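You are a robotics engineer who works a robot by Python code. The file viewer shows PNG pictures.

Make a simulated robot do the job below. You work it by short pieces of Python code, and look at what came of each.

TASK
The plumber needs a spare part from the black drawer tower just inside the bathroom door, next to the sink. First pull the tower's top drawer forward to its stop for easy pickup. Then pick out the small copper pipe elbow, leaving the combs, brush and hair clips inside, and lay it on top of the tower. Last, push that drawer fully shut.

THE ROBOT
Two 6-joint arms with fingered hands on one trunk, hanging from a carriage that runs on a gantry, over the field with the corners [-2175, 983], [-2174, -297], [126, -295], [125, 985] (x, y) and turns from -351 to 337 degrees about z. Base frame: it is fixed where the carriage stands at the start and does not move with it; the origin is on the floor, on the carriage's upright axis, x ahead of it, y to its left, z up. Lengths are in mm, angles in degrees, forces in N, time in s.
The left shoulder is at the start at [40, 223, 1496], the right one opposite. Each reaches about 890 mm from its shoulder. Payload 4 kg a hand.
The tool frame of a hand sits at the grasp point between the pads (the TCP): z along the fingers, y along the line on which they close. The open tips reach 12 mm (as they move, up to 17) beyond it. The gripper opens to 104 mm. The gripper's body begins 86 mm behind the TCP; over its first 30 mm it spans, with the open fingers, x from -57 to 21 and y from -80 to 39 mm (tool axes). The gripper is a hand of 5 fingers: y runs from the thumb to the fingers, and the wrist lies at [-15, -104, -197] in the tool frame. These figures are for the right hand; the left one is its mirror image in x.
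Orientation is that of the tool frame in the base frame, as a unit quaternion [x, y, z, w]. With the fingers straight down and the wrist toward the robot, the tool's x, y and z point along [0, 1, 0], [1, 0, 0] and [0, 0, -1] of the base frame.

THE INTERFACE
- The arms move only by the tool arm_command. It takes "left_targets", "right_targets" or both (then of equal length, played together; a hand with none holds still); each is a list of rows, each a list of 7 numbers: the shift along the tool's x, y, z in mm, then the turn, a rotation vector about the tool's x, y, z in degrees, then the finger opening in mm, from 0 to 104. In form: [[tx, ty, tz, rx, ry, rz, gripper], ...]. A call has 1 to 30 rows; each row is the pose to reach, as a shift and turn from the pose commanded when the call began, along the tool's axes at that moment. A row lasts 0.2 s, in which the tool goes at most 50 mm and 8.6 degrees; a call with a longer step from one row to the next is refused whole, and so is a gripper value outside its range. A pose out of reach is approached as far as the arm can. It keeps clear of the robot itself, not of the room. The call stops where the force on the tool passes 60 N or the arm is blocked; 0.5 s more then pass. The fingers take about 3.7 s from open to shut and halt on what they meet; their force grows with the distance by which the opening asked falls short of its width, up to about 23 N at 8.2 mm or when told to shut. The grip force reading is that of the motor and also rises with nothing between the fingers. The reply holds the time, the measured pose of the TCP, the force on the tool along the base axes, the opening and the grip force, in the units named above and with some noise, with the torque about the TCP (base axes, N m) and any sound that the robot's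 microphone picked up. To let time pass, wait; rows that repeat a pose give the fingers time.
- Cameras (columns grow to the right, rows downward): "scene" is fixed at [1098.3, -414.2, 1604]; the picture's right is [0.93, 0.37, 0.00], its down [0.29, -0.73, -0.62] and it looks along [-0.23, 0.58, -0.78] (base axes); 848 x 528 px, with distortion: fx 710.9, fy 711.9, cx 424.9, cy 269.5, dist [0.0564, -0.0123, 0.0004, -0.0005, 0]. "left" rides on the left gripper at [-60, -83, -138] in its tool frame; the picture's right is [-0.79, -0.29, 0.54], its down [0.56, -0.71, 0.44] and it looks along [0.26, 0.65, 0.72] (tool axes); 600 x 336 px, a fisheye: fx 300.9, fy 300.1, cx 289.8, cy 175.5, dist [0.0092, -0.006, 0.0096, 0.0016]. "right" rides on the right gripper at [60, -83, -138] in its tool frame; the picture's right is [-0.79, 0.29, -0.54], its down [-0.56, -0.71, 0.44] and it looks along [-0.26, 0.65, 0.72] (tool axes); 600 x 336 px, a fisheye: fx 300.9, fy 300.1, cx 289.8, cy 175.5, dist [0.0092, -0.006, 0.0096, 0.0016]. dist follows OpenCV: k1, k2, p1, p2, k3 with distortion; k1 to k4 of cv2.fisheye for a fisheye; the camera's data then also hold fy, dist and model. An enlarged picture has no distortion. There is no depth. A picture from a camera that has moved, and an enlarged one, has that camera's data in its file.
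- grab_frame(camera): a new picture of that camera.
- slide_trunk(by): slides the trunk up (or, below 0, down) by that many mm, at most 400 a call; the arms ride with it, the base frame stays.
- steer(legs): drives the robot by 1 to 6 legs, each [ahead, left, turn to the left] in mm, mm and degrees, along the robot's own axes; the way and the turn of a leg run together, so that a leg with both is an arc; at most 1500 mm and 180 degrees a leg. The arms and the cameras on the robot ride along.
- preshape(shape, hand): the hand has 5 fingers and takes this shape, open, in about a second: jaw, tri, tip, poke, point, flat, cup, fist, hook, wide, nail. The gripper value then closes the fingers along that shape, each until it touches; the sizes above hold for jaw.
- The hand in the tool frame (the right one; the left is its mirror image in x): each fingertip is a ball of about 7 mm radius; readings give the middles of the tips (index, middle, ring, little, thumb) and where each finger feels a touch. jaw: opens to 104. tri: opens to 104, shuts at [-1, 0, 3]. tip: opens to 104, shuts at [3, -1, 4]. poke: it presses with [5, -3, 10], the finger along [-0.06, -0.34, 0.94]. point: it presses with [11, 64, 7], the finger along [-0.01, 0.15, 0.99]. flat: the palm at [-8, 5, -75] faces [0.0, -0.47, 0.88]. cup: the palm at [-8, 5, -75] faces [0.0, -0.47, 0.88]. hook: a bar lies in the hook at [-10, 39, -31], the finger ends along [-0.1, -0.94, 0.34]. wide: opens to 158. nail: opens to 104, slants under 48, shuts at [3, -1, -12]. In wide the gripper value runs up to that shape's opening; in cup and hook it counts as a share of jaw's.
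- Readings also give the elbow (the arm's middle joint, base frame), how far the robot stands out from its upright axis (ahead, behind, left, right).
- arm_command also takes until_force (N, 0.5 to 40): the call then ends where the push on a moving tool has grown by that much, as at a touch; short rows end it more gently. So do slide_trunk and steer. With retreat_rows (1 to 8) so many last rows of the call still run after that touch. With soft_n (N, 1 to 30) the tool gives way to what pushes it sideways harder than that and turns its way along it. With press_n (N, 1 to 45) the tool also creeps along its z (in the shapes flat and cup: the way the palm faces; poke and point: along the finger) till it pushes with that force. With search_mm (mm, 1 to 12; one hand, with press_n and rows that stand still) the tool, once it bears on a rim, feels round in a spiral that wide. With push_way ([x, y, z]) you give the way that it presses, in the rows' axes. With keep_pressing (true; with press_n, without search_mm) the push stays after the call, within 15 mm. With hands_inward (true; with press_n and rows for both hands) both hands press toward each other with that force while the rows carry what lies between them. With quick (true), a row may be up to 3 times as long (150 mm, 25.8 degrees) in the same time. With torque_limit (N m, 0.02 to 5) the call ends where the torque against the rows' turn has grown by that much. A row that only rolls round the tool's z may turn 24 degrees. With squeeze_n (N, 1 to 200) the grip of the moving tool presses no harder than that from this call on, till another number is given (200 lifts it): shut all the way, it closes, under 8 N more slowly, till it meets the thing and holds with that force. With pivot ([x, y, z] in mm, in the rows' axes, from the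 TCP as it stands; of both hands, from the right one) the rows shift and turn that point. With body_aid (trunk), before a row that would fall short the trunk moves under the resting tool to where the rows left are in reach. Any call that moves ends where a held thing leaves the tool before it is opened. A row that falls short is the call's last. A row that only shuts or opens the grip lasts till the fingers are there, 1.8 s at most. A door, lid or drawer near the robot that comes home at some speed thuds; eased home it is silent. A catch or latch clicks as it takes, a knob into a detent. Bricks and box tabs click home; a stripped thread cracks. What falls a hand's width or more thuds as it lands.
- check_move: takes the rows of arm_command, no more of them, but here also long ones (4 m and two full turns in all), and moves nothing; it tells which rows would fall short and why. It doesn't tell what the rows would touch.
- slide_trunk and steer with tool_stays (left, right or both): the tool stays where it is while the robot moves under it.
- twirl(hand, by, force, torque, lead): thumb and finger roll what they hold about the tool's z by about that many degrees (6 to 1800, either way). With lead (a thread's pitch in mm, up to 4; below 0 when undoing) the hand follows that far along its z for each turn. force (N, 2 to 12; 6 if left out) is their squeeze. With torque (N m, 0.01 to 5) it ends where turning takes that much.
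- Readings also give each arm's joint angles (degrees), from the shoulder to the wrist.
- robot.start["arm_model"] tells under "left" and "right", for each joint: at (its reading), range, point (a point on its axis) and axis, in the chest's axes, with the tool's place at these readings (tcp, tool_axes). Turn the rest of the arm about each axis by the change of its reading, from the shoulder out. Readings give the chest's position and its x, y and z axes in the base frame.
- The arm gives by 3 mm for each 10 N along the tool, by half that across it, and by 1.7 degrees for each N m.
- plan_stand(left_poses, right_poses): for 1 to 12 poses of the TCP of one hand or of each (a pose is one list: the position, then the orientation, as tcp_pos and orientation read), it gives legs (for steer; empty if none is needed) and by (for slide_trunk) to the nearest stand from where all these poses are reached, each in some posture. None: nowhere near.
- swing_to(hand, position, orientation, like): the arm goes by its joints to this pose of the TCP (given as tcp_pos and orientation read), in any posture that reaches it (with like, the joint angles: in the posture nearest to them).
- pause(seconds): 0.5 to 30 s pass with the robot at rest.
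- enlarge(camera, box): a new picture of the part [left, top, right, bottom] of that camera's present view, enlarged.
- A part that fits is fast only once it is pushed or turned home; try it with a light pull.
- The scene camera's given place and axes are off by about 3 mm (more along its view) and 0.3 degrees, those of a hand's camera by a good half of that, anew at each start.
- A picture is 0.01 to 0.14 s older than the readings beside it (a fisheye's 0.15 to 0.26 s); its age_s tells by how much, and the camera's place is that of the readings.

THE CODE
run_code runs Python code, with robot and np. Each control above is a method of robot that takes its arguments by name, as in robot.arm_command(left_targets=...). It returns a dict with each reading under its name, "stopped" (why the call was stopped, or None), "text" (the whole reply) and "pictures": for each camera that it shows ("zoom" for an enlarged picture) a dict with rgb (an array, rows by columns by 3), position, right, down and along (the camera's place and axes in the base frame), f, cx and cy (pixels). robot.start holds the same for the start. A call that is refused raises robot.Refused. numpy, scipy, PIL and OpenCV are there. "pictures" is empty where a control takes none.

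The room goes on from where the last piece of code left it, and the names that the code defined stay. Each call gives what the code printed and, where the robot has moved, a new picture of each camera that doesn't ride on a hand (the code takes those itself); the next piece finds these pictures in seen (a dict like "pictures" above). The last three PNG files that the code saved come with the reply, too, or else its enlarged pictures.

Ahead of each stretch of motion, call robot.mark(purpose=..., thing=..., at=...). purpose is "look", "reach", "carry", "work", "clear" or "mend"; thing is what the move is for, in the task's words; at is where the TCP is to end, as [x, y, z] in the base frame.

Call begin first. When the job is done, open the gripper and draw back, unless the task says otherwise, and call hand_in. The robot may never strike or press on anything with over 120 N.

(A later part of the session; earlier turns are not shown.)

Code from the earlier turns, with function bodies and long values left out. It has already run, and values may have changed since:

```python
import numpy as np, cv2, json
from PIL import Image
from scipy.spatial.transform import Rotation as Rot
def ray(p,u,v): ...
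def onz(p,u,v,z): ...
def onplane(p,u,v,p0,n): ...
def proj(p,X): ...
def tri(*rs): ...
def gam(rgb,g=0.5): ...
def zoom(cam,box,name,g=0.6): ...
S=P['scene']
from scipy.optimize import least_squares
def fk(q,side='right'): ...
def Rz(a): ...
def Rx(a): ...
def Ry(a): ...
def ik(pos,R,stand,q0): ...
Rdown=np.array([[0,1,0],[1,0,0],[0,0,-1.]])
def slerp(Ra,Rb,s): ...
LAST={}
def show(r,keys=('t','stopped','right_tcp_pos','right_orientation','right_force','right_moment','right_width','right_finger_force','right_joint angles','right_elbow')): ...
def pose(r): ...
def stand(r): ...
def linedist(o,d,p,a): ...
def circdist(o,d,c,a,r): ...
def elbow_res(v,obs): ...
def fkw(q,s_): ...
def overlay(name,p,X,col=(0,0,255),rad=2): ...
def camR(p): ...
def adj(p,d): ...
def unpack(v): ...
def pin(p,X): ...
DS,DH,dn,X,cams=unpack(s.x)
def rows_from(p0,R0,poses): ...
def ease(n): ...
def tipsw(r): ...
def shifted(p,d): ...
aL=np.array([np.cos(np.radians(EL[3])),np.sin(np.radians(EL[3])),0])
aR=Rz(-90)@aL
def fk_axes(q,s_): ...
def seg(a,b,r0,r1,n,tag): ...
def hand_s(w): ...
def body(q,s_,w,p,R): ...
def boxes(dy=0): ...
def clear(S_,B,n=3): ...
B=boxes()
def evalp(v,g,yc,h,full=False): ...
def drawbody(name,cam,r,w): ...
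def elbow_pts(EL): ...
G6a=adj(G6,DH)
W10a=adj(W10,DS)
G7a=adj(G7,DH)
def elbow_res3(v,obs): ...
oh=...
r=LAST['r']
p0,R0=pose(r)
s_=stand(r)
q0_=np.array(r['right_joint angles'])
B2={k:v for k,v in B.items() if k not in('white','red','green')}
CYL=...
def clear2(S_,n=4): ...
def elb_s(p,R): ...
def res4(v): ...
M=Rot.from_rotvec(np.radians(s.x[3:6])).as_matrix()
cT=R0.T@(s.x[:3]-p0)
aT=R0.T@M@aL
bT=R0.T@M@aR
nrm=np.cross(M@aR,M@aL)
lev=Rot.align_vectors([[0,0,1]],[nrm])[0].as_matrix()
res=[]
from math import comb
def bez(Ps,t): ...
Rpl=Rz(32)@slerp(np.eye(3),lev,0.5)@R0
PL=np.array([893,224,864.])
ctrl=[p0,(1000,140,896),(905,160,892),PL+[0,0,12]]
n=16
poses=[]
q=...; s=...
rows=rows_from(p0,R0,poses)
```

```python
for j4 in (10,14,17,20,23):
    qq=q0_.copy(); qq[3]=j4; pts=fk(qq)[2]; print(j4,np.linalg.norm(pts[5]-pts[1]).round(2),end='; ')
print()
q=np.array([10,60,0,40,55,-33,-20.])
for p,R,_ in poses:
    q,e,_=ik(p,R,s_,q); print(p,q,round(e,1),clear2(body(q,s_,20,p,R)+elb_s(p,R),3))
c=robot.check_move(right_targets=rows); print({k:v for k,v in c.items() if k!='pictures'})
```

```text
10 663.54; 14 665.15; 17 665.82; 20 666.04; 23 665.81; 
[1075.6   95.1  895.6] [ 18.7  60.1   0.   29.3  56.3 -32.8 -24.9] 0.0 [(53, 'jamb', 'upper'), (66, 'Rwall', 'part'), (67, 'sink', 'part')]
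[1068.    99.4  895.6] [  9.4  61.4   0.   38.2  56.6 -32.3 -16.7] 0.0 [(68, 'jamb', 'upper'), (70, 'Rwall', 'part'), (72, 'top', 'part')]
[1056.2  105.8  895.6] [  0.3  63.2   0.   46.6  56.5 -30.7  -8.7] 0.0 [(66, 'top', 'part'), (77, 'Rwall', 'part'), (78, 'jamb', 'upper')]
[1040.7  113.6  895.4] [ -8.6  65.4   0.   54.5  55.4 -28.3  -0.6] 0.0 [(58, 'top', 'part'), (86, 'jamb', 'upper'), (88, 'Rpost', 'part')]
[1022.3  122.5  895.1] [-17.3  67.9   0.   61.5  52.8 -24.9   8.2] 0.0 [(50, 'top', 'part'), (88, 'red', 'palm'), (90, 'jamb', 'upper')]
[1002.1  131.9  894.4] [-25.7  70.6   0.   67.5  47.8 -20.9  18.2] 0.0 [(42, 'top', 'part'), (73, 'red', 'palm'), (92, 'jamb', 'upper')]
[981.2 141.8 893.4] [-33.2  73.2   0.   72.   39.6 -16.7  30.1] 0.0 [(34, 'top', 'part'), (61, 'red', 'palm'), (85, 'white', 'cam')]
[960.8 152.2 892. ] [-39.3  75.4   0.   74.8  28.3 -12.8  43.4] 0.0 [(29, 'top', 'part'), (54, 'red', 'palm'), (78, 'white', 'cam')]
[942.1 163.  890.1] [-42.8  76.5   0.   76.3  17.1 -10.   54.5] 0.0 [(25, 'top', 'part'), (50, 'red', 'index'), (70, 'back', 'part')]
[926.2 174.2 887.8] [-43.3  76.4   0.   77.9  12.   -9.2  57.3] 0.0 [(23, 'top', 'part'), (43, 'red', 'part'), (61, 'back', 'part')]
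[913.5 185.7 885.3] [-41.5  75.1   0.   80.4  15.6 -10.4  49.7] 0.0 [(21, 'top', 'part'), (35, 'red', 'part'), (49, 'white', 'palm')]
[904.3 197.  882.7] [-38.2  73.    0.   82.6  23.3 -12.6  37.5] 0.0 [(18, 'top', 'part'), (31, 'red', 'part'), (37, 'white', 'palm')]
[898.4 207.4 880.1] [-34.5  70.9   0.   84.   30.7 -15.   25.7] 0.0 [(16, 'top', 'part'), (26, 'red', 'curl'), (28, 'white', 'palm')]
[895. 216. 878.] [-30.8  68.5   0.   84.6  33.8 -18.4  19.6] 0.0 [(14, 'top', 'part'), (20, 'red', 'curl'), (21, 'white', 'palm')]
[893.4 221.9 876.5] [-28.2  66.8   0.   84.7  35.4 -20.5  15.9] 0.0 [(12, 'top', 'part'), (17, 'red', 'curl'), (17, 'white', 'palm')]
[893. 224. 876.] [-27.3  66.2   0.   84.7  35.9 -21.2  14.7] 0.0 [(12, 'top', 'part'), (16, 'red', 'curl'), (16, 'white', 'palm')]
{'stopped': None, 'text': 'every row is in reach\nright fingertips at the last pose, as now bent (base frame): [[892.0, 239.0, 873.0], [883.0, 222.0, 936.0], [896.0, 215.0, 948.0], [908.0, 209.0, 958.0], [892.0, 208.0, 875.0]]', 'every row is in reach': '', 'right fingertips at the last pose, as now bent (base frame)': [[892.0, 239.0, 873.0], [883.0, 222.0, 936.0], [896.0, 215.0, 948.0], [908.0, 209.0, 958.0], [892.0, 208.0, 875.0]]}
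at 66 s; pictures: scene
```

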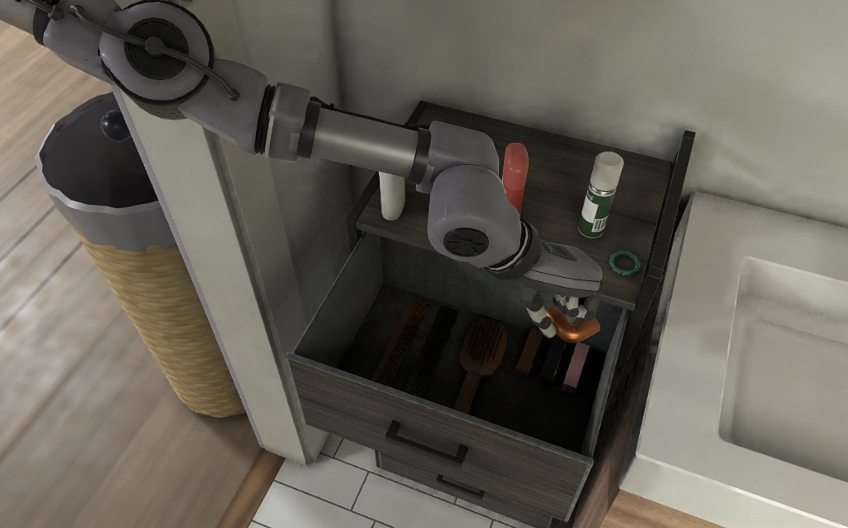

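```python
pm=np.array([925,160,897.]); Rm=Rpl
qb,e,_=ik(pm,Rm,s_,[-40,75,0,77,20,-10,50]); print(qb,e)
cs=[]
for t in np.linspace(0,1,11):
    q=q0_+(qb-q0_)*t; pp,R,pts=fkw(q,s_); c=clear2(body(q,s_,20,pp,R)+elb_s(pp,R),2); cs.append(c[0][0]); print(pp,np.degrees(Rot.from_matrix(R@R0.T).as_rotvec()),c)
```

```text
[-45.1  77.5   0.   69.   -9.5   6.   74.4] 10.246519333497893
[1078.5   93.6  895.7] [ 0.1 -0.1  0. ] [(31, 'jamb', 'upper'), (64, 'Rwall', 'part')]
[1102.    62.7  918.1] [-2.9 -5.6 -2.8] [(50, 'jamb', 'upper'), (57, 'sink', 'part')]
[1120.6   46.3  943.5] [ -4.8 -11.1  -3.7] [(64, 'jamb', 'upper'), (71, 'sink', 'part')]
[1132.5   44.2  967.6] [ -5.5 -16.2  -2.6] [(73, 'jamb', 'upper'), (94, 'sink', 'part')]
[1136.3   55.   986.4] [ -5.3 -20.2   0.2] [(80, 'jamb', 'upper'), (113, 'sink', 'tip')]
[1130.2   75.5  996.5] [ -4.4 -22.5   4.5] [(85, 'jamb', 'upper'), (118, 'Rpost', 'tip')]
[1113.2  101.8  995.6] [ -3.  -22.7   9.9] [(88, 'jamb', 'upper'), (100, 'Rpost', 'part')]
[1084.5  128.8  982.8] [ -1.6 -20.6  15.9] [(84, 'Rpost', 'part'), (90, 'jamb', 'upper')]
[1043.8  151.2  959.2] [ -0.5 -16.2  22. ] [(78, 'red', 'index'), (89, 'green', 'index')]
[991.9 164.5 927.2] [ 0.1 -9.4 27.5] [(46, 'red', 'index'), (64, 'top', 'tip')]
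[930.1 164.8 890.9] [-0.3 -0.5 32.1] [(26, 'top', 'part'), (49, 'red', 'part')]
at 66 s; pictures: none, as the robot has not moved
```

```python
pm=np.array([1064,112,894.]); Rm=slerp(R0,Rpl,0.08)
qb,e,_=ik(pm,Rm,s_,[10,60,0,40,55,-33,-20.]); print(qb,e)
for t in np.linspace(0,1,5):
    q=q0_+(qb-q0_)*t; pp,R,pts=fkw(q,s_); print(pp,clear2(body(q,s_,20,pp,R)+elb_s(pp,R),2))
def carry_poses(pa,Ra):
    ctrl=[pa,(1010,180,888),(915,180,885),PL+[0,0,11]]
    return [(bez(ctrl,s),slerp(Ra,Rpl,s),0) for s in ease(14)]
q=qb
for p,R,_ in carry_poses(pm,Rm):
    q,e,_=ik(p,R,s_,q); print(p,q,round(e,1),clear2(body(q,s_,20,p,R)+elb_s(p,R),3))
```

```text
[  9.8  60.7   0.   39.4  55.  -32.6 -15.9] 1.1451072243239648e-11
[1078.5   93.6  895.7] [(31, 'jamb', 'upper'), (64, 'Rwall', 'part')]
[1079.5   96.1  898. ] [(41, 'jamb', 'upper'), (64, 'sink', 'part')]
[1077.5  100.2  898.5] [(52, 'jamb', 'upper'), (67, 'sink', 'part')]
[1072.4  105.7  897.3] [(62, 'jamb', 'upper'), (68, 'top', 'part')]
[1064.  112.  894.] [(60, 'top', 'part'), (67, 'jamb', 'upper')]
[1061.6  114.9  893.7] [  8.5  60.8   0.   40.9  54.7 -32.5 -14.7] 0.0 [(57, 'top', 'part'), (69, 'jamb', 'upper'), (71, 'Rpost', 'part')]
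[1054.7  122.7  893. ] [  5.1  61.2   0.   44.9  54.  -32.2 -11.4] 0.0 [(50, 'top', 'part'), (72, 'Rpost', 'part'), (73, 'jamb', 'upper')]
[1043.3  133.4  892. ] [  0.4  61.8   0.   50.2  52.9 -31.5  -6.9] 0.0 [(41, 'top', 'part'), (76, 'ring', 'part'), (77, 'Rpost', 'part')]
[1027.9  145.3  890.7] [ -5.   62.8   0.   56.3  51.2 -30.3  -1.6] 0.0 [(32, 'top', 'part'), (70, 'red', 'palm'), (72, 'ring', 'part')]
[1009.1  156.9  889.3] [-11.   64.1   0.   62.5  48.9 -28.6   4.3] 0.0 [(25, 'top', 'part'), (51, 'red', 'palm'), (76, 'ring', 'part')]
[988.1 167.5 887.7] [-16.9  65.6   0.   68.3  45.6 -26.4  10.6] 0.0 [(23, 'top', 'part'), (35, 'red', 'palm'), (63, 'white', 'cam')]
[966.5 177.  886. ] [-22.4  67.1   0.   73.3  41.5 -23.9  16.9] 0.0 [(21, 'top', 'part'), (28, 'red', 'palm'), (54, 'white', 'cam')]
[946.  185.7 884.2] [-26.9  68.4   0.   77.3  36.9 -21.8  22.5] 0.0 [(19, 'top', 'part'), (28, 'red', 'index'), (49, 'white', 'cam')]
[928.  194.  882.2] [-29.7  69.    0.   80.1  33.2 -20.2  25.9] 0.0 [(18, 'top', 'part'), (23, 'red', 'part'), (47, 'back', 'part')]
[913.8 202.1 880.2] [-30.6  68.8   0.   82.2  31.4 -19.6  26. ] 0.0 [(16, 'top', 'part'), (21, 'red', 'part'), (41, 'white', 'palm')]
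[903.7 210.1 878.3] [-30.1  68.1   0.   83.5  31.9 -19.8  23.2] 0.0 [(14, 'top', 'part'), (23, 'red', 'part'), (29, 'white', 'palm')]
[897.3 217.1 876.6] [-28.8  67.1   0.   84.2  33.7 -20.4  19.1] 0.0 [(12, 'top', 'part'), (19, 'red', 'curl'), (22, 'white', 'palm')]
[894.  222.1 875.4] [-27.5  66.3   0.   84.5  35.4 -21.1  15.6] 0.0 [(11, 'top', 'part'), (16, 'red', 'curl'), (17, 'white', 'palm')]
[893. 224. 875.] [-27.   65.9   0.   84.6  36.1 -21.4  14.2] 0.0 [(11, 'top', 'part'), (16, 'red', 'curl'), (16, 'white', 'palm')]
at 66 s; pictures: none, as the robot has not moved
```

```python
robot.mark(purpose='carry',thing="copper pipe elbow",at=PL.tolist())
r=robot.swing_to(hand='right',position=pm.tolist(),orientation=Rot.from_matrix(Rm).as_quat().tolist(),like=qb.tolist()); show(r)
assert r['stopped'] is None and r['right_joint angles'][3]>30 and r['right_width']>15
pa,Ra=pose(r)
ctrl=[pa,(1005,170,888),(912,174,885),PL+[0,0,11]]
rows=rows_from(pa,Ra,[(bez(ctrl,s),slerp(Ra,Rpl,s),0) for s in ease(14)])
c=robot.check_move(right_targets=rows); print(c['text']); assert c['text'].startswith('every row')
r=robot.arm_command(right_targets=rows); show(r); print(r.get('right_touch'),stand(r))
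G8=zoom('right',[100,30,400,330],'g8.png',0.7)
W11=zoom('scene',[340,110,560,280],'w11.png',0.7)
```

```text
t 68.0
stopped None
right_tcp_pos [1065.4, 112.4, 894.6]
right_orientation [0.367, 0.917, -0.042, 0.153]
right_force [-0.4, -0.7, 0.3]
right_moment [0.03, -0.02, -0.04]
right_width 18.8
right_finger_force 16.0
right_joint angles [9.4, 60.9, 0.0, 39.8, 55.1, -32.6, -15.6]
right_elbow [655.7, -16.4, 1169.4]
every row is in reach
right fingertips at the last pose, as now bent (base frame): [[890.0, 239.0, 870.0], [881.0, 221.0, 933.0], [893.0, 214.0, 945.0], [905.0, 209.0, 955.0], [888.0, 208.0, 870.0]]
t 71.2
stopped None
right_tcp_pos [891.0, 223.6, 875.3]
right_orientation [0.122, 0.978, 0.004, 0.171]
right_force [0.4, -0.3, -0.4]
right_moment [0.01, 0.03, -0.04]
right_width 18.1
right_finger_force 16.5
right_joint angles [-27.5, 66.0, 0.0, 84.9, 35.3, -21.2, 15.0]
right_elbow [641.2, -111.4, 1193.4]
[[5.9, 10.8, 2.8], None, None, None, [1.0, -11.6, 2.1]] (122.9, 17.3, 75.79421821774963, 1329.2)
g8.png (600, 600, 3) 469.1 391.3 288.8
w11.png (527, 848, 3) 2211.5 346.1 494.0
at 71 s; pictures: scene, g8.png, w11.png
```

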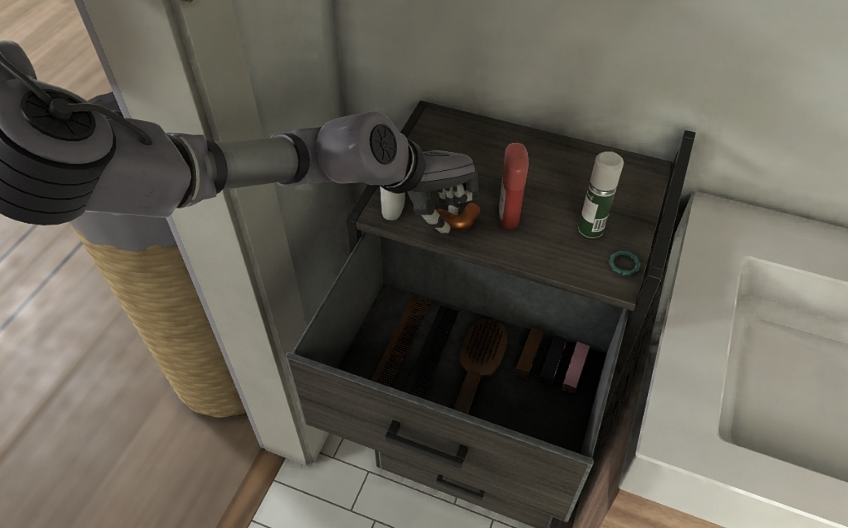

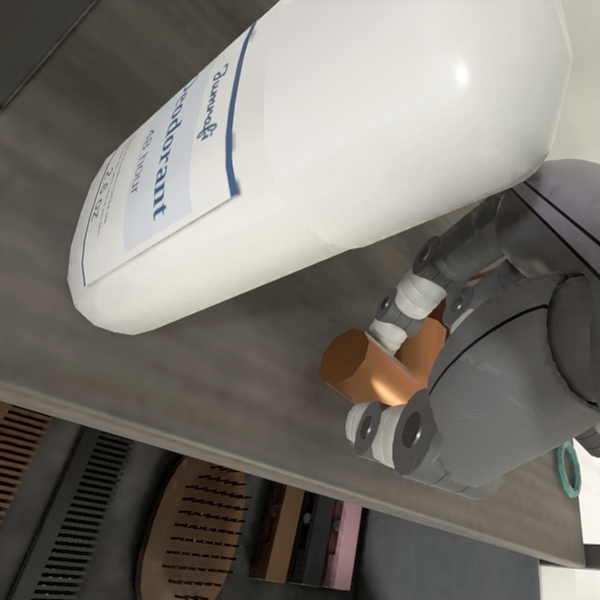

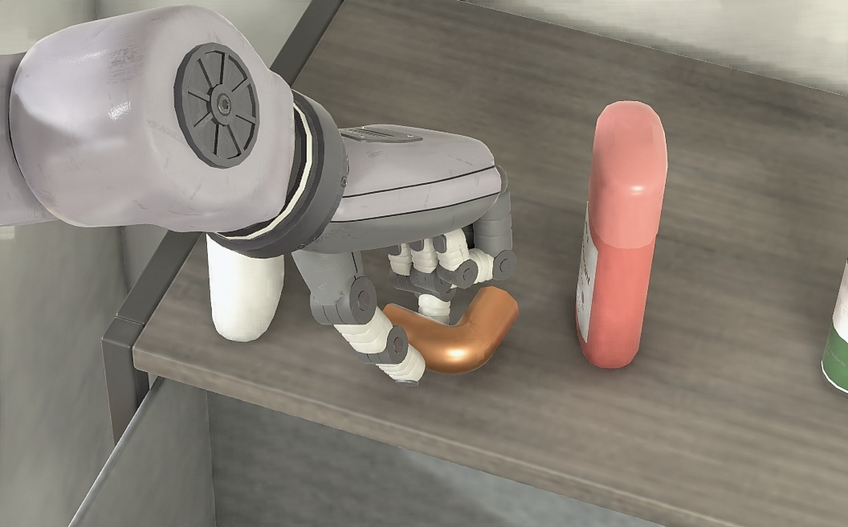

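```python
p0,R0=pose(LAST['r'])
robot.mark(purpose='carry',thing="copper pipe elbow",at=[896,226,864])
poses=[(p0+np.array([5*min(1,(i+1)/3),2*min(1,(i+1)/3),-2.*(i+1)]),R0,0) for i in range(10)]
r=robot.arm_command(right_targets=rows_from(p0,R0,poses),until_force=3); show(r); print(r.get('right_touch'),tipsw(r))
G8=zoom('right',[190,130,350,290],'g8.png',0.7)
W11=zoom('scene',[370,160,530,270],'w11.png',0.7)
```

```text
t 73.0
stopped stopped in row 6 (right hand): the force on the tool changed by as much as was asked; the commanded pose now lies on the row's line, as far along as the tool got
right_tcp_pos [897.3, 225.5, 867.5]
right_orientation [0.122, 0.978, 0.004, 0.171]
right_force [0.0, -0.1, 0.4]
right_moment [0.03, 0.03, -0.01]
right_width 17.9
right_finger_force 15.9
right_joint angles [-23.5, 63.3, 0.0, 82.7, 39.3, -22.9, 7.3]
right_elbow [638.7, -107.3, 1173.8]
[[5.9, 10.6, 3.8], None, None, None, [0.6, -11.1, 1.7]] [[895.5 241.1 862. ]
 [886.6 223.2 927.1]
 [897.4 215.9 937.2]
 [910.9 210.3 948.2]
 [894.  210.3 864.5]]
g8.png (600, 600, 3) 1042.7 377.6 165.2
w11.png (527, 848, 3) 3414.1 303.5 524.4
at 73 s; pictures: scene, g8.png, w11.png
```

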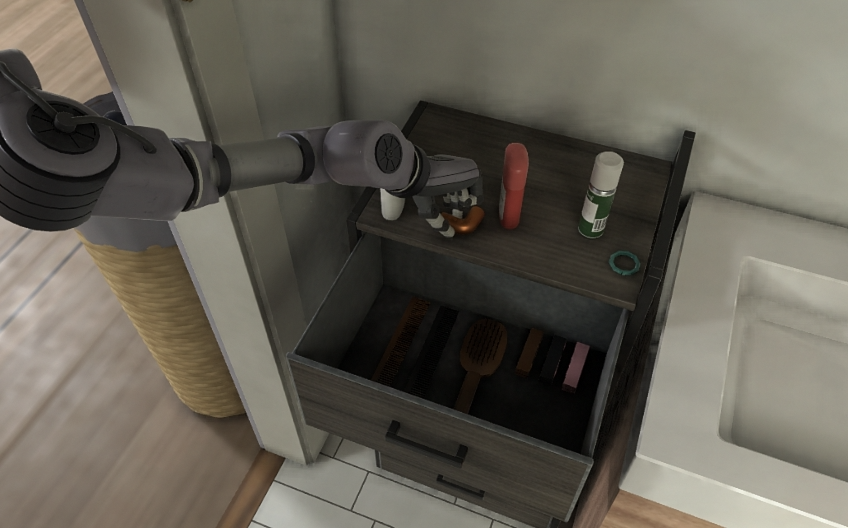

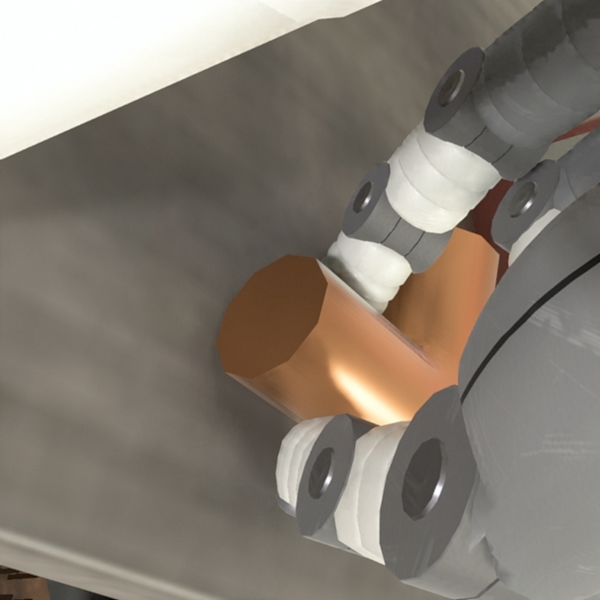

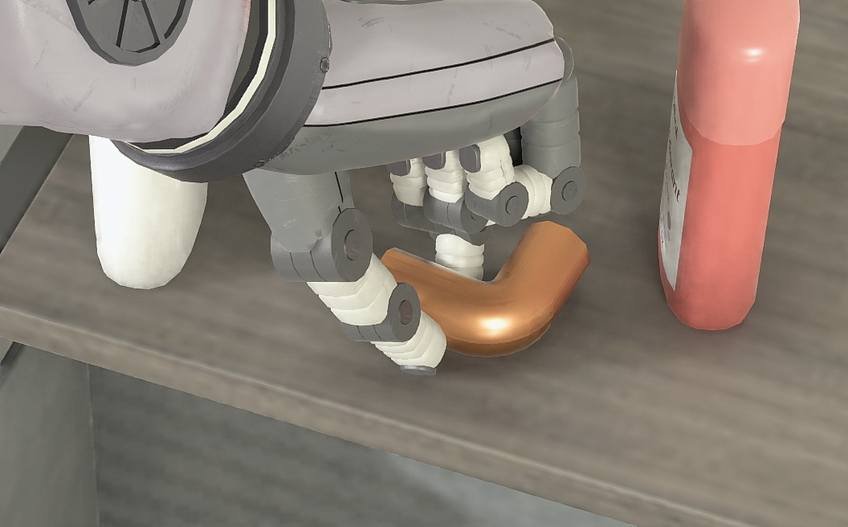

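```python
r=LAST['r']; p0,R0=pose(r); s_=stand(r); q0_=np.array(r['right_joint angles'])
res=[]
for S3 in [(122,-70,62),(122,-120,62),(122,-150,66)]:
 for zt in (1150,1190,1230):
  for yaw in (45,60,75):
    for pitch in (35,45):
      for roll in (0,15):
        R=Rz(yaw)@Ry(-pitch)@Rx(-roll)@Rdown; qs=[]; ok=True
        for y in (-70,40,165):
            p=np.array([945,y,800.]); q,e,_=ik(p,R,(*S3,zt),[0,50,0,55,70,-25,-20]); qs.append(q)
            if e>.5 or q[3]<33 or q[0]<-38: ok=False; break
        if not ok: continue
        hs_=[(p+R@c,rr,t) for c,rr,t in hand_s(0)]; lead=max(c[1]+rr for c,rr,t in hs_ if t=='tip' and rr<7.5)-max(c[1]+rr for c,rr,t in hs_ if t!='tip')
        res.append((S3,zt,yaw,pitch,roll,round(lead),qs[0].round(),qs[1].round(),qs[2].round()))
for a in res: print(*a)
```

```text
(122, -70, 62) 1190 75 35 0 -2 [  -2.   68.    0.   35.  157.  -63. -102.] [  7.  63.   0.  49. 141. -48. -90.] [ 26.  49.   0.  48. 111. -45. -77.]
(122, -70, 62) 1230 45 35 0 -3 [-36.  69.   0.  79.  88.  22.  -9.] [-12.  63.   0.  75. 147.   3. -80.] [11. 35.  0. 65. 19. -9. 16.]
(122, -70, 62) 1230 45 35 15 -9 [-37.  74.   0.  87. 130.  31. -54.] [-10.  52.   0.  63. -86. -11. 135.] [ 12.  33.   0.  55. -57. -10.  81.]
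(122, -70, 62) 1230 45 45 15 -5 [-33.  64.   0.  84. 109.  35. -44.] [-13.  54.   0.  83. 124.  24. -74.] [   9.   40.    0.   72.  137.   17. -106.]
(122, -70, 62) 1230 60 35 15 -7 [-36.  67.   0.  79.  78.  23. -15.] [-13.  61.   0.  78. 127.   4. -74.] [11. 36.  0. 67. 30. -8. -7.]
(122, -70, 62) 1230 60 45 15 -2 [-28.  57.   0.  70.  54.  31.   1.] [-11.  48.   0.  72.  52.  16. -10.] [  9.  40.   0.  69.  84.   1. -55.]
(122, -70, 62) 1230 75 35 15 -4 [-16.  56.   0.  46.  -1.  44.  43.] [  -3.   61.    0.   58.  154.  -28. -109.] [ 15.  46.   0.  60. 105. -24. -78.]
(122, -120, 62) 1190 45 35 15 -9 [-35.  81.   0.  92. 145.  33. -64.] [ -4.  45.   0.  73. -38. -16.  77.] [ 19.  28.   0.  60. -31. -18.  48.]
(122, -120, 62) 1190 45 45 15 -5 [-32.  71.   0.  91. 126.  37. -56.] [ -7.  55.   0.  85. 142.  25. -93.] [  17.   34.    0.   52. -101.  -11.  126.]
(122, -120, 62) 1190 60 45 15 -2 [-32.  67.   0.  83.  85.  28. -22.] [ -9.  56.   0.  82. 107.   9. -59.] [16. 31.  0. 61.  9.  2. 10.]
(122, -120, 62) 1190 75 35 0 -2 [  0.  67.   0.  43. 153. -55. -98.] [ 14.  58.   0.  51. 129. -45. -83.] [ 36.  43.   0.  41. 102. -46. -77.]
(122, -120, 62) 1230 45 35 15 -9 [-25.  68.   0.  85. 141.  25. -75.] [ -1.  43.   0.  61. -71.  -9. 108.] [ 21.  28.   0.  47. -66.  -9.  84.]
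(122, -120, 62) 1230 45 45 15 -5 [-24.  60.   0.  85. 115.  30. -57.] [ -4.  49.   0.  79. 131.  21. -89.] [  18.   35.    0.   65.  136.   15. -112.]
(122, -120, 62) 1230 60 35 15 -7 [-26.  64.   0.  81.  88.  14. -31.] [-2. 43.  0. 70. 18. -0. 15.] [ 20.  31.   0.  60.  30. -10. -14.]
(122, -120, 62) 1230 60 45 15 -2 [-21.  53.   0.  72.  54.  24.  -5.] [ -3.  43.   0.  70.  44.  10. -10.] [ 17.  34.   0.  62.  77.  -1. -55.]
(122, -150, 66) 1190 45 45 15 -5 [-36.  74.   0.  92. 129.  43. -53.] [ -9.  57.   0.  86. 141.  29. -89.] [  15.   41.    0.   71.  148.   22. -118.]
(122, -150, 66) 1190 75 35 0 -2 [  -8.   70.    0.   44.  164.  -52. -101.] [  9.  61.   0.  52. 136. -42. -85.] [ 34.  46.   0.  40. 105. -43. -77.]
(122, -150, 66) 1230 45 35 15 -9 [-29.  70.   0.  86. 142.  30. -70.] [ -3.  45.   0.  62. -66. -13. 106.] [ 21.  31.   0.  45. -68. -11.  88.]
(122, -150, 66) 1230 45 45 15 -5 [-27.  62.   0.  85. 119.  35. -57.] [ -6.  50.   0.  79. 131.  25. -86.] [  17.   36.    0.   64.  133.   18. -108.]
(122, -150, 66) 1230 60 45 15 -2 [-26.  58.   0.  76.  73.  27. -18.] [ -7.  49.   0.  75.  83.  11. -41.] [ 18.  31.   0.  55.  35.   5. -15.]
at 73 s; pictures: none, as the robot has not moved
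```

```python
res=[]
for S3 in [(122,-20,64),(122,-50,64)]:
 for zt in (1140,1165,1190):
  for yaw in (60,70,80):
    for pitch in (52,60,68):
        R=Rz(yaw)@Ry(-pitch)@Rdown; qs=[]; ok=True
        for y in (-70,40,165):
            p=np.array([945,y,803.]); q,e,_=ik(p,R,(*S3,zt),[-10,50,0,55,30,50,30]); qs.append(q)
            if e>.5 or q[3]<36 or q[0]<-35 or q[5]<18: ok=False; break
        if not ok: continue
        hs_=[(p+R@c,rr,t) for c,rr,t in hand_s(0)]; lead=max(c[1]+rr for c,rr,t in hs_ if t=='tip' and rr<7.5)-max(c[1]+rr for c,rr,t in hs_ if t!='tip')
        res.append((S3,zt,yaw,pitch,round(lead),qs[0].round(),qs[1].round(),qs[2].round()))
for a in res: print(*a)
```

```text
(122, -20, 64) 1140 60 68 13 [-21.  55.   0.  40.  33.  73.  38.] [-16.  53.   0.  55.  33.  56.  29.] [ 3. 43.  0. 53. 16. 45. 31.]
(122, -20, 64) 1165 60 60 10 [-24.  56.   0.  42.  30.  66.  39.] [-18.  54.   0.  56.  30.  50.  31.] [ 2. 44.  0. 53. 11. 38. 35.]
(122, -20, 64) 1190 60 52 6 [-25.  56.   0.  43.  26.  60.  42.] [-18.  54.   0.  56.  24.  43.  36.] [ 2. 44.  0. 52.  1. 33. 43.]
(122, -50, 64) 1140 60 68 13 [-22.  55.   0.  47.  35.  68.  35.] [-12.  51.   0.  56.  30.  53.  29.] [ 8. 41.  0. 50. 11. 44. 32.]
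(122, -50, 64) 1140 70 52 8 [-23.  61.   0.  41.  18.  66.  50.] [-13.  58.   0.  51.   8.  51.  51.] [ 11.  47.   0.  44. -18.  44.  61.]
(122, -50, 64) 1165 60 60 10 [-25.  56.   0.  48.  33.  61.  36.] [-14.  52.   0.  57.  27.  46.  31.] [ 7. 41.  0. 50.  5. 37. 37.]
(122, -50, 64) 1190 60 52 6 [-25.  57.   0.  49.  28.  55.  39.] [-14.  52.   0.  57.  20.  40.  37.] [ 8. 41.  0. 49. -5. 32. 45.]
at 73 s; pictures: none, as the robot has not moved
```

```python
S3=(122,-40,64)
pu=p0+[0,0,34]; qu,e,_=ik(pu,R0,s_,q0_); print(qu,e)
for t in np.linspace(0,1,5):
    ss=(*(np.array(s_[:3])*(1-t)+t*np.array(S3)),s_[3]); pp,R,_=fkw(qu,ss); print(pp,clear2(body(qu,ss,40,pp,R),3))
robot.mark(purpose='clear',thing="copper pipe elbow",at=pu.round().tolist())
poses=[(p0,R0,40)]+[(p0+np.array([0,0,34*s]),R0,40) for s in ease(5)]
rows=rows_from(p0,R0,poses); c=robot.check_move(right_targets=rows); assert c['text'].startswith('every row'),c['text']
r=robot.arm_command(right_targets=rows); show(r); print(r.get('right_touch'),tipsw(r))
W11=zoom('scene',[370,160,530,270],'w11.png',0.7)
G8=zoom('right',[100,30,400,330],'g8.png',0.7)
```

```text
[-35.6  74.9   0.   86.1  29.7 -16.2  30.9] 1.1225461339078441e-13
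[897.3 225.5 901.5] [(11, 'red', 'curl'), (26, 'white', 'palm'), (38, 'top', 'tip')]
[906.8 171.  901.5] [(38, 'top', 'tip'), (51, 'white', 'palm'), (59, 'red', 'curl')]
[914.1 116.1 901.5] [(56, 'top', 'tip'), (85, 'white', 'palm'), (98, 'red', 'index')]
[919.4  60.9 901.5] [(83, 'front', 'tip'), (100, 'top', 'tip'), (130, 'white', 'palm')]
[922.6   5.4 901.5] [(61, 'front', 'tip'), (129, 'handle', 'tip'), (147, 'top', 'index')]
t 75.7
stopped None
right_tcp_pos [897.6, 225.6, 899.5]
right_orientation [0.122, 0.978, 0.004, 0.171]
right_force [-1.3, -0.4, 1.1]
right_moment [0.0, 0.02, 0.0]
right_width 42.2
right_finger_force 0.2
right_joint angles [-35.4, 74.5, 0.0, 85.9, 30.1, -16.1, 30.0]
right_elbow [664.5, -108.6, 1235.9]
None [[897.2 252.2 894.5]
 [889.9 220.8 947.3]
 [901.3 214.5 960.2]
 [913.6 209.1 971.8]
 [891.7 197.8 895.4]]
w11.png (527, 848, 3) 3414.1 303.5 524.4
g8.png (600, 600, 3) 469.1 391.3 288.8
at 76 s; pictures: scene, w11.png, g8.png
```

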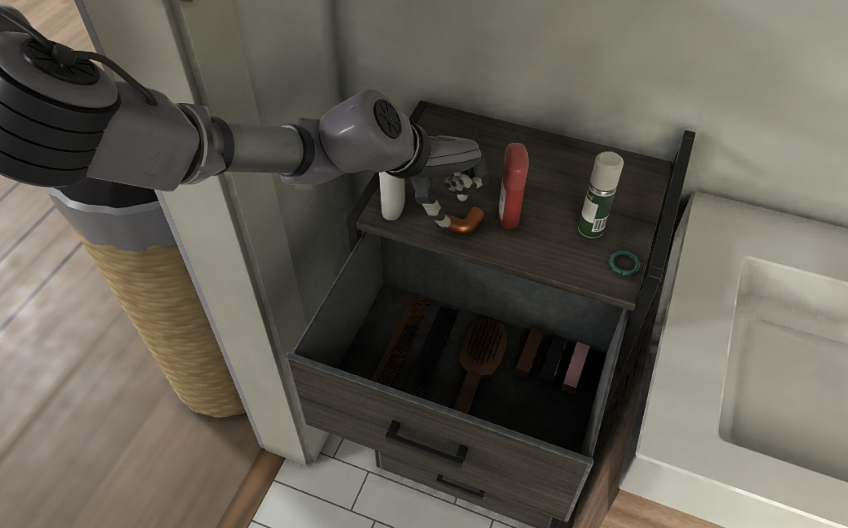

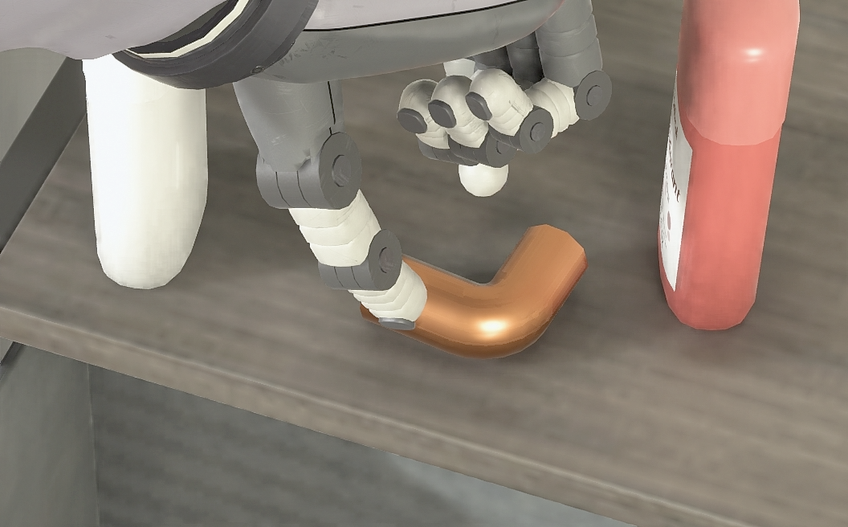

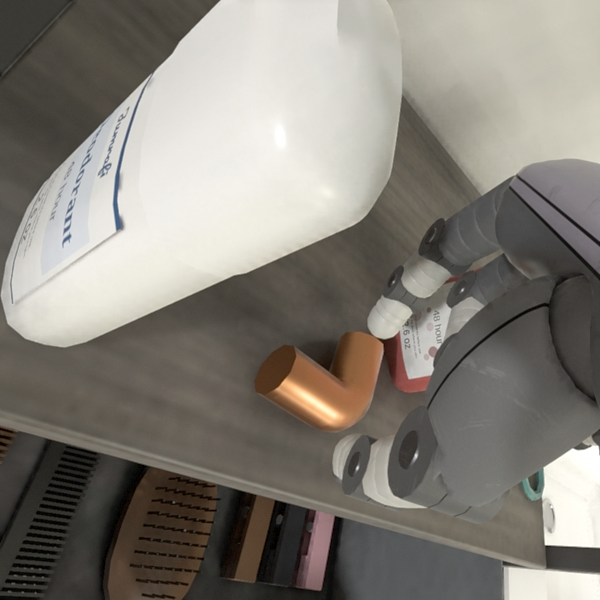

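```python
robot.mark(purpose='reach',thing="tower's top drawer front",at=[948,-74,803])
r=robot.steer(legs=[[-54.1,-18.9,-11.8]]); show(r); s_=stand(r); print(s_); assert r['stopped'] is None
qa=np.array(r['right_joint angles'])
Rs=Rz(61)@Ry(-60)@Rdown; dzs=s_[3]-1165; ps=np.array([948,-74,803+dzs])
qb,e,_=ik(ps,Rs,s_,[-24,56,0,45,30,62,38]); print(qb,e); cs=[]
for t in np.linspace(0,1,9):
    q=qa+(qb-qa)*t; pp,R,pts=fkw(q,s_); c=clear2(body(q,s_,42,pp,R),2); cs.append(c[0][0]); print(pp,c)
for dz in (100,130,dzs): print(clear2(body(qb,(*s_[:3],s_[3]-dz),42,ps-[0,0,dz],Rs),2))
```

```text
t 77.1
stopped None
right_tcp_pos [922.5, 3.1, 900.4]
right_orientation [0.222, 0.96, -0.013, 0.171]
right_force [-0.8, 0.2, 0.2]
right_moment [-0.01, 0.0, 0.01]
right_width 42.0
right_finger_force 0.1
right_joint angles [-35.6, 74.6, 0.0, 86.0, 29.6, -16.1, 30.7]
right_elbow [626.7, -272.2, 1238.9]
(121.7, -41.3, 63.88850851421658, 1328.9)
[-19.6  54.8   0.   40.1  25.6  65.9  41.2] 5.600493597749214e-13
[921.5   1.7 899.4] [(59, 'front', 'tip'), (126, 'handle', 'tip')]
[940.7   3.1 905.8] [(61, 'front', 'tip'), (129, 'handle', 'tip')]
[956.4   0.7 914.2] [(66, 'front', 'tip'), (134, 'handle', 'tip')]
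[967.9  -5.4 923.9] [(73, 'front', 'tip'), (140, 'handle', 'tip')]
[974.7 -14.8 934. ] [(80, 'front', 'tip'), (147, 'handle', 'tip')]
[976.3 -27.  943.9] [(88, 'front', 'tip'), (154, 'handle', 'tip')]
[972.4 -41.4 952.9] [(96, 'front', 'tip'), (161, 'handle', 'tip')]
[963.  -57.3 960.7] [(105, 'front', 'tip'), (167, 'handle', 'tip')]
[948.  -74.  966.9] [(115, 'front', 'tip'), (173, 'handle', 'tip')]
[(44, 'front', 'tip'), (75, 'handle', 'tip')]
[(29, 'front', 'tip'), (47, 'handle', 'tip')]
[(14, 'front', 'tip'), (21, 'handle', 'tip')]
at 77 s; pictures: scene
```

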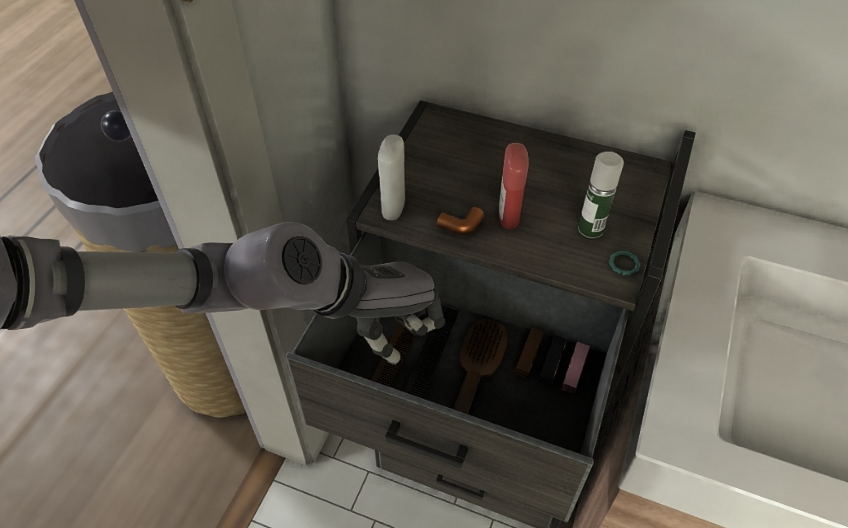

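```python
robot.mark(purpose='reach',thing="tower's top drawer front",at=[948,-74,803])
r=robot.swing_to(hand='right',position=ps.tolist(),orientation=Rot.from_matrix(Rs).as_quat().tolist(),like=qb.tolist()); show(r)
assert r['stopped'] is None and np.linalg.norm(np.array(r['right_tcp_pos'])-ps)<5 and tipsw(r)[0,1]<-48
r=robot.slide_trunk(by=-164); show(r); print(tipsw(r),stand(r))
p0,R0=pose(r); s_=stand(r); q=np.array(r['right_joint angles'])
for y in (-50,0,50,100,150,175):
    p=np.array([950,y,803.]); q,e,_=ik(p,R0,s_,q); Bq=boxes(min(y+50,215)); Bq.pop('front'); print(y,q,round(e,1),clear(body(q,s_,5,p,R0),Bq,3))
```

```text
t 80.1
stopped None
right_tcp_pos [948.8, -73.7, 966.9]
right_orientation [0.217, 0.839, 0.482, 0.126]
right_force [0.4, 0.9, 0.2]
right_moment [0.03, -0.02, 0.0]
right_width 42.0
right_finger_force 0.1
right_joint angles [-19.8, 54.9, 0.0, 39.9, 25.6, 66.0, 41.2]
right_elbow [575.7, -257.7, 1134.7]
t 82.8
stopped None
right_tcp_pos [948.6, -72.8, 803.4]
right_orientation [0.216, 0.839, 0.483, 0.126]
right_force [0.3, -0.6, -0.9]
right_moment [0.0, -0.02, 0.04]
right_width 42.0
right_finger_force 0.1
right_joint angles [-19.0, 54.6, 0.0, 39.1, 24.8, 66.2, 41.6]
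right_elbow [573.9, -258.2, 967.0]
[[ 948.9  -54.7  823.6]
 [ 936.4 -115.3  823.7]
 [ 946.6 -130.5  825.3]
 [ 957.7 -144.3  827.3]
 [ 942.8  -83.2  777.3]] (121.3, -38.6, 63.8705523492881, 1166.3)
-50 [-17.8  54.4   0.   42.   24.4  62.9  40.4] 0.0 [(24, 'handle', 'tip'), (132, 'Lwall', 'cam'), (142, 'brushH', 'tip')]
0 [-15.3  53.4   0.   48.5  23.8  55.3  37.4] 0.0 [(24, 'handle', 'tip'), (132, 'Lwall', 'cam'), (142, 'brushH', 'tip')]
50 [-9.6 50.9  0.  50.9 19.4 49.2 36.7] 0.0 [(24, 'handle', 'tip'), (123, 'top', 'tip'), (132, 'Lwall', 'cam')]
100 [-2.3 47.3  0.  50.3 12.4 44.6 37.8] 0.0 [(24, 'handle', 'tip'), (75, 'top', 'tip'), (132, 'Lwall', 'cam')]
150 [ 5.9 43.1  0.  47.1  4.1 41.8 39.6] 0.0 [(24, 'handle', 'tip'), (28, 'top', 'tip'), (95, 'red', 'tip')]
175 [10.3 40.9  0.  44.5 -0.1 41.1 40.4] 0.0 [(5, 'top', 'index'), (24, 'handle', 'tip'), (71, 'red', 'tip')]
at 83 s; pictures: scene
```

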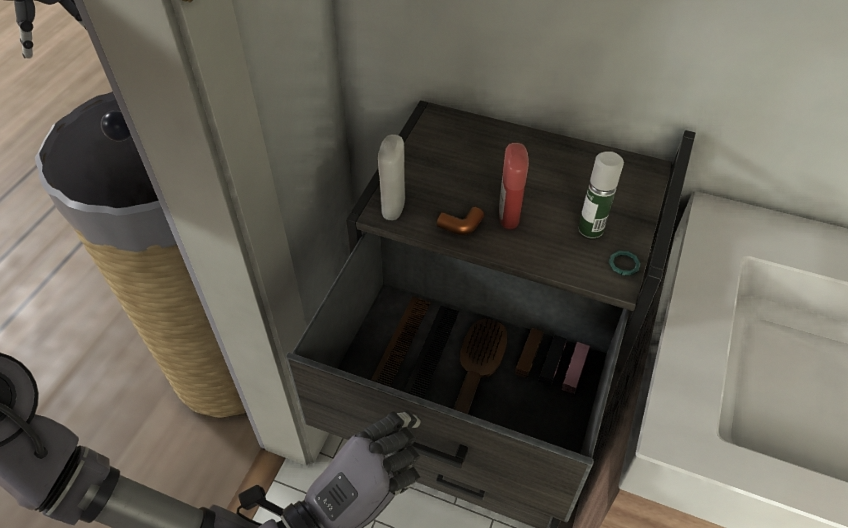

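```python
robot.mark(purpose='work',thing="tower's top drawer",at=[952,162,795])
ys=np.r_[p0[1]+np.cumsum([2,3,3,3,3,4,4,5,7,9]+[11]*13+[8,5])]
poses=[(np.array([p0[0]+4*min(1,(i+1)/5),y,p0[2]+(795-p0[2])*min(1,(i+1)/5)]),R0,0) for i,y in enumerate(ys)]
print(ys[-1])
r=robot.arm_command(right_targets=rows_from(p0,R0,poses)); show(r); print(r.get('right_touch'),tipsw(r)[[0,4]])
assert r['stopped'] is None and np.linalg.norm(r['right_force'])<15
p1,R1=pose(r)
poses=[(p1+np.array([0,3.*(i+1),0]),R1,0) for i in range(22)]
r=robot.arm_command(right_targets=rows_from(p1,R1,poses),until_force=12); show(r); print(r.get('right_touch'),tipsw(r)[[0,4]]); print([l for l in r['text'].split('\n') if 'sound' in l or 'heard' in l])
K1=zoom('scene',[330,200,670,430],'k1.png',0.6)
K2=zoom('right',[0,0,400,336],'k2.png',0.6)
```

```text
126.2
t 88.1
stopped None
right_tcp_pos [951.1, 125.0, 793.3]
right_orientation [0.217, 0.839, 0.482, 0.127]
right_force [-0.8, -2.5, 0.9]
right_moment [0.01, 0.04, 0.04]
right_width 0.0
right_finger_force 2.8
right_joint angles [4.2, 44.0, 0.0, 44.8, 5.4, 45.2, 39.8]
right_elbow [575.5, -163.8, 918.9]
[[6.4, 2.0, 6.9], None, None, None, None] [[947.5 131.5 793.1]
 [951.4 123.  785.1]]
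t 92.2
stopped stopped in row 18 (right hand): the force on the tool changed by as much as was asked; the commanded pose now lies on the row's line, as far along as the tool got
right_tcp_pos [952.7, 164.1, 796.5]
right_orientation [0.217, 0.84, 0.481, 0.127]
right_force [1.2, -7.3, 1.1]
right_moment [0.0, 0.0, -0.01]
right_width 1.9
right_finger_force 2.8
right_joint angles [10.9, 40.8, 0.0, 41.7, -0.7, 43.2, 40.7]
right_elbow [576.6, -130.3, 916.1]
[[6.9, 0.1, 7.9], None, None, None, None] [[948.6 167.8 795.4]
 [953.  160.7 788.1]]
['heard: thud']
k1.png (527, 848, 3) 1634.9 252.8 159.3
k2.png (600, 600, 3) 282.9 476.6 316.3
at 92 s; pictures: scene, k1.png, k2.png
```

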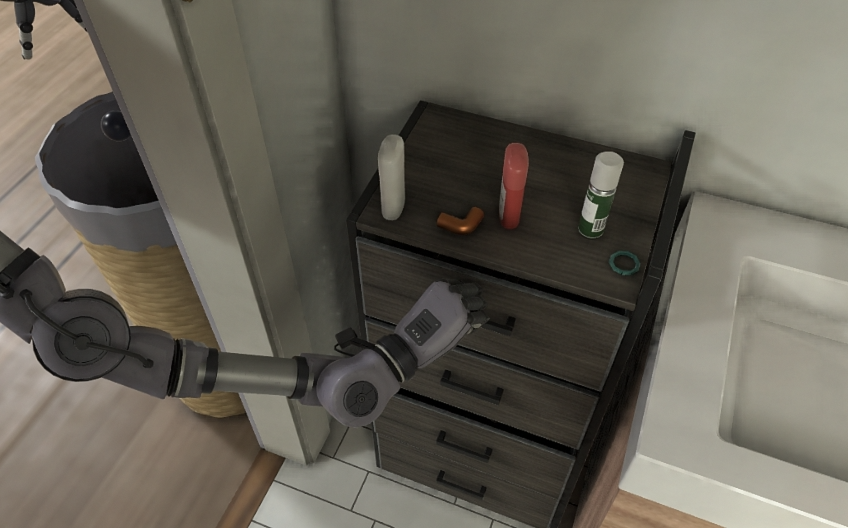

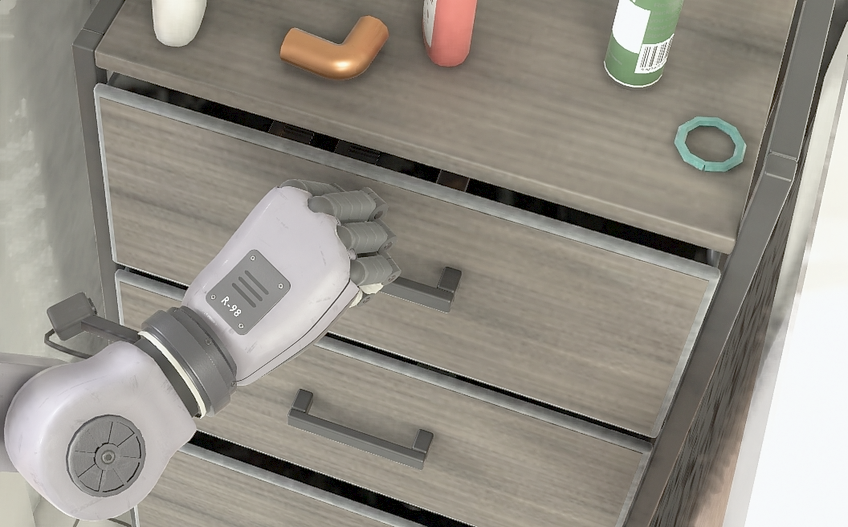

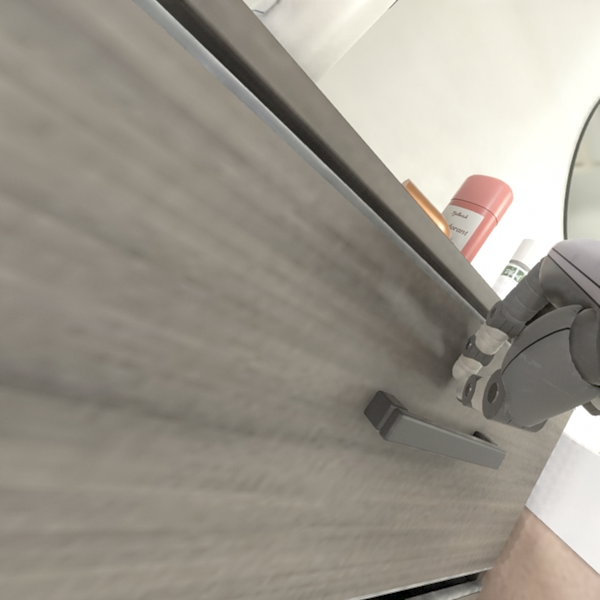

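```python
p1,R1=pose(LAST['r']); pe=np.array([925,20,800.])
robot.mark(purpose='clear',thing="tower's top drawer",at=pe.tolist())
n=16; poses=[(p1+(pe-p1)*s,R1,0 if i<1 else min(104,14+8*i)) for i,s in enumerate(ease(n))]
rows=rows_from(p1,R1,poses); c=robot.check_move(right_targets=rows); assert c['text'].startswith('every row'),c['text']
r=robot.arm_command(right_targets=rows); show(r)
K3=zoom('scene',[330,200,670,430],'k3.png',0.6); K3a=adj(K3,DS)
K4=zoom('right',[60,60,336,336],'k4.png',0.6)
SF=robot.grab_frame(camera='scene')['pictures']['scene']
Image.fromarray(np.hstack([gam(S['rgb'],.7)[80:528,300:720],gam(SF['rgb'],.7)[80:528,300:720]])).resize((1680,896),Image.LANCZOS).save('cmp.png')
print('top handle R',onz(K3a,449,297,763),'second handle R',onplane(K3a,423,455,[1011,0,0],[1,0,0]),onz(K3a,423,455,763-200),'TL',onz(K3a,95,89,829.3),'TR',onz(K3a,719,275,829.3),'elbow',onz(K3a,340,58,863))
```

```text
t 96.6
stopped None
right_tcp_pos [923.8, 23.7, 798.2]
right_orientation [0.216, 0.84, 0.482, 0.125]
right_force [0.1, 0.3, 0.0]
right_moment [0.0, -0.03, 0.01]
right_width 96.6
right_finger_force 0.1
right_joint angles [-22.7, 54.5, 0.0, 62.3, 34.8, 49.0, 26.7]
right_elbow [567.3, -266.9, 969.3]
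k3.png (527, 848, 3) 1634.9 252.8 159.3
k4.png (600, 600, 3) 472.9 515.2 241.5
top handle R [1009.2  152.7  763. ] second handle R [1011.   146.2  574.7] [1010.   152.5  563. ] TL [765.3 177.  829.3] TR [1155.3  178.2  829.3] elbow [907.7 227.6 863. ]
at 97 s; pictures: scene, k3.png, k4.png, cmp.png
```

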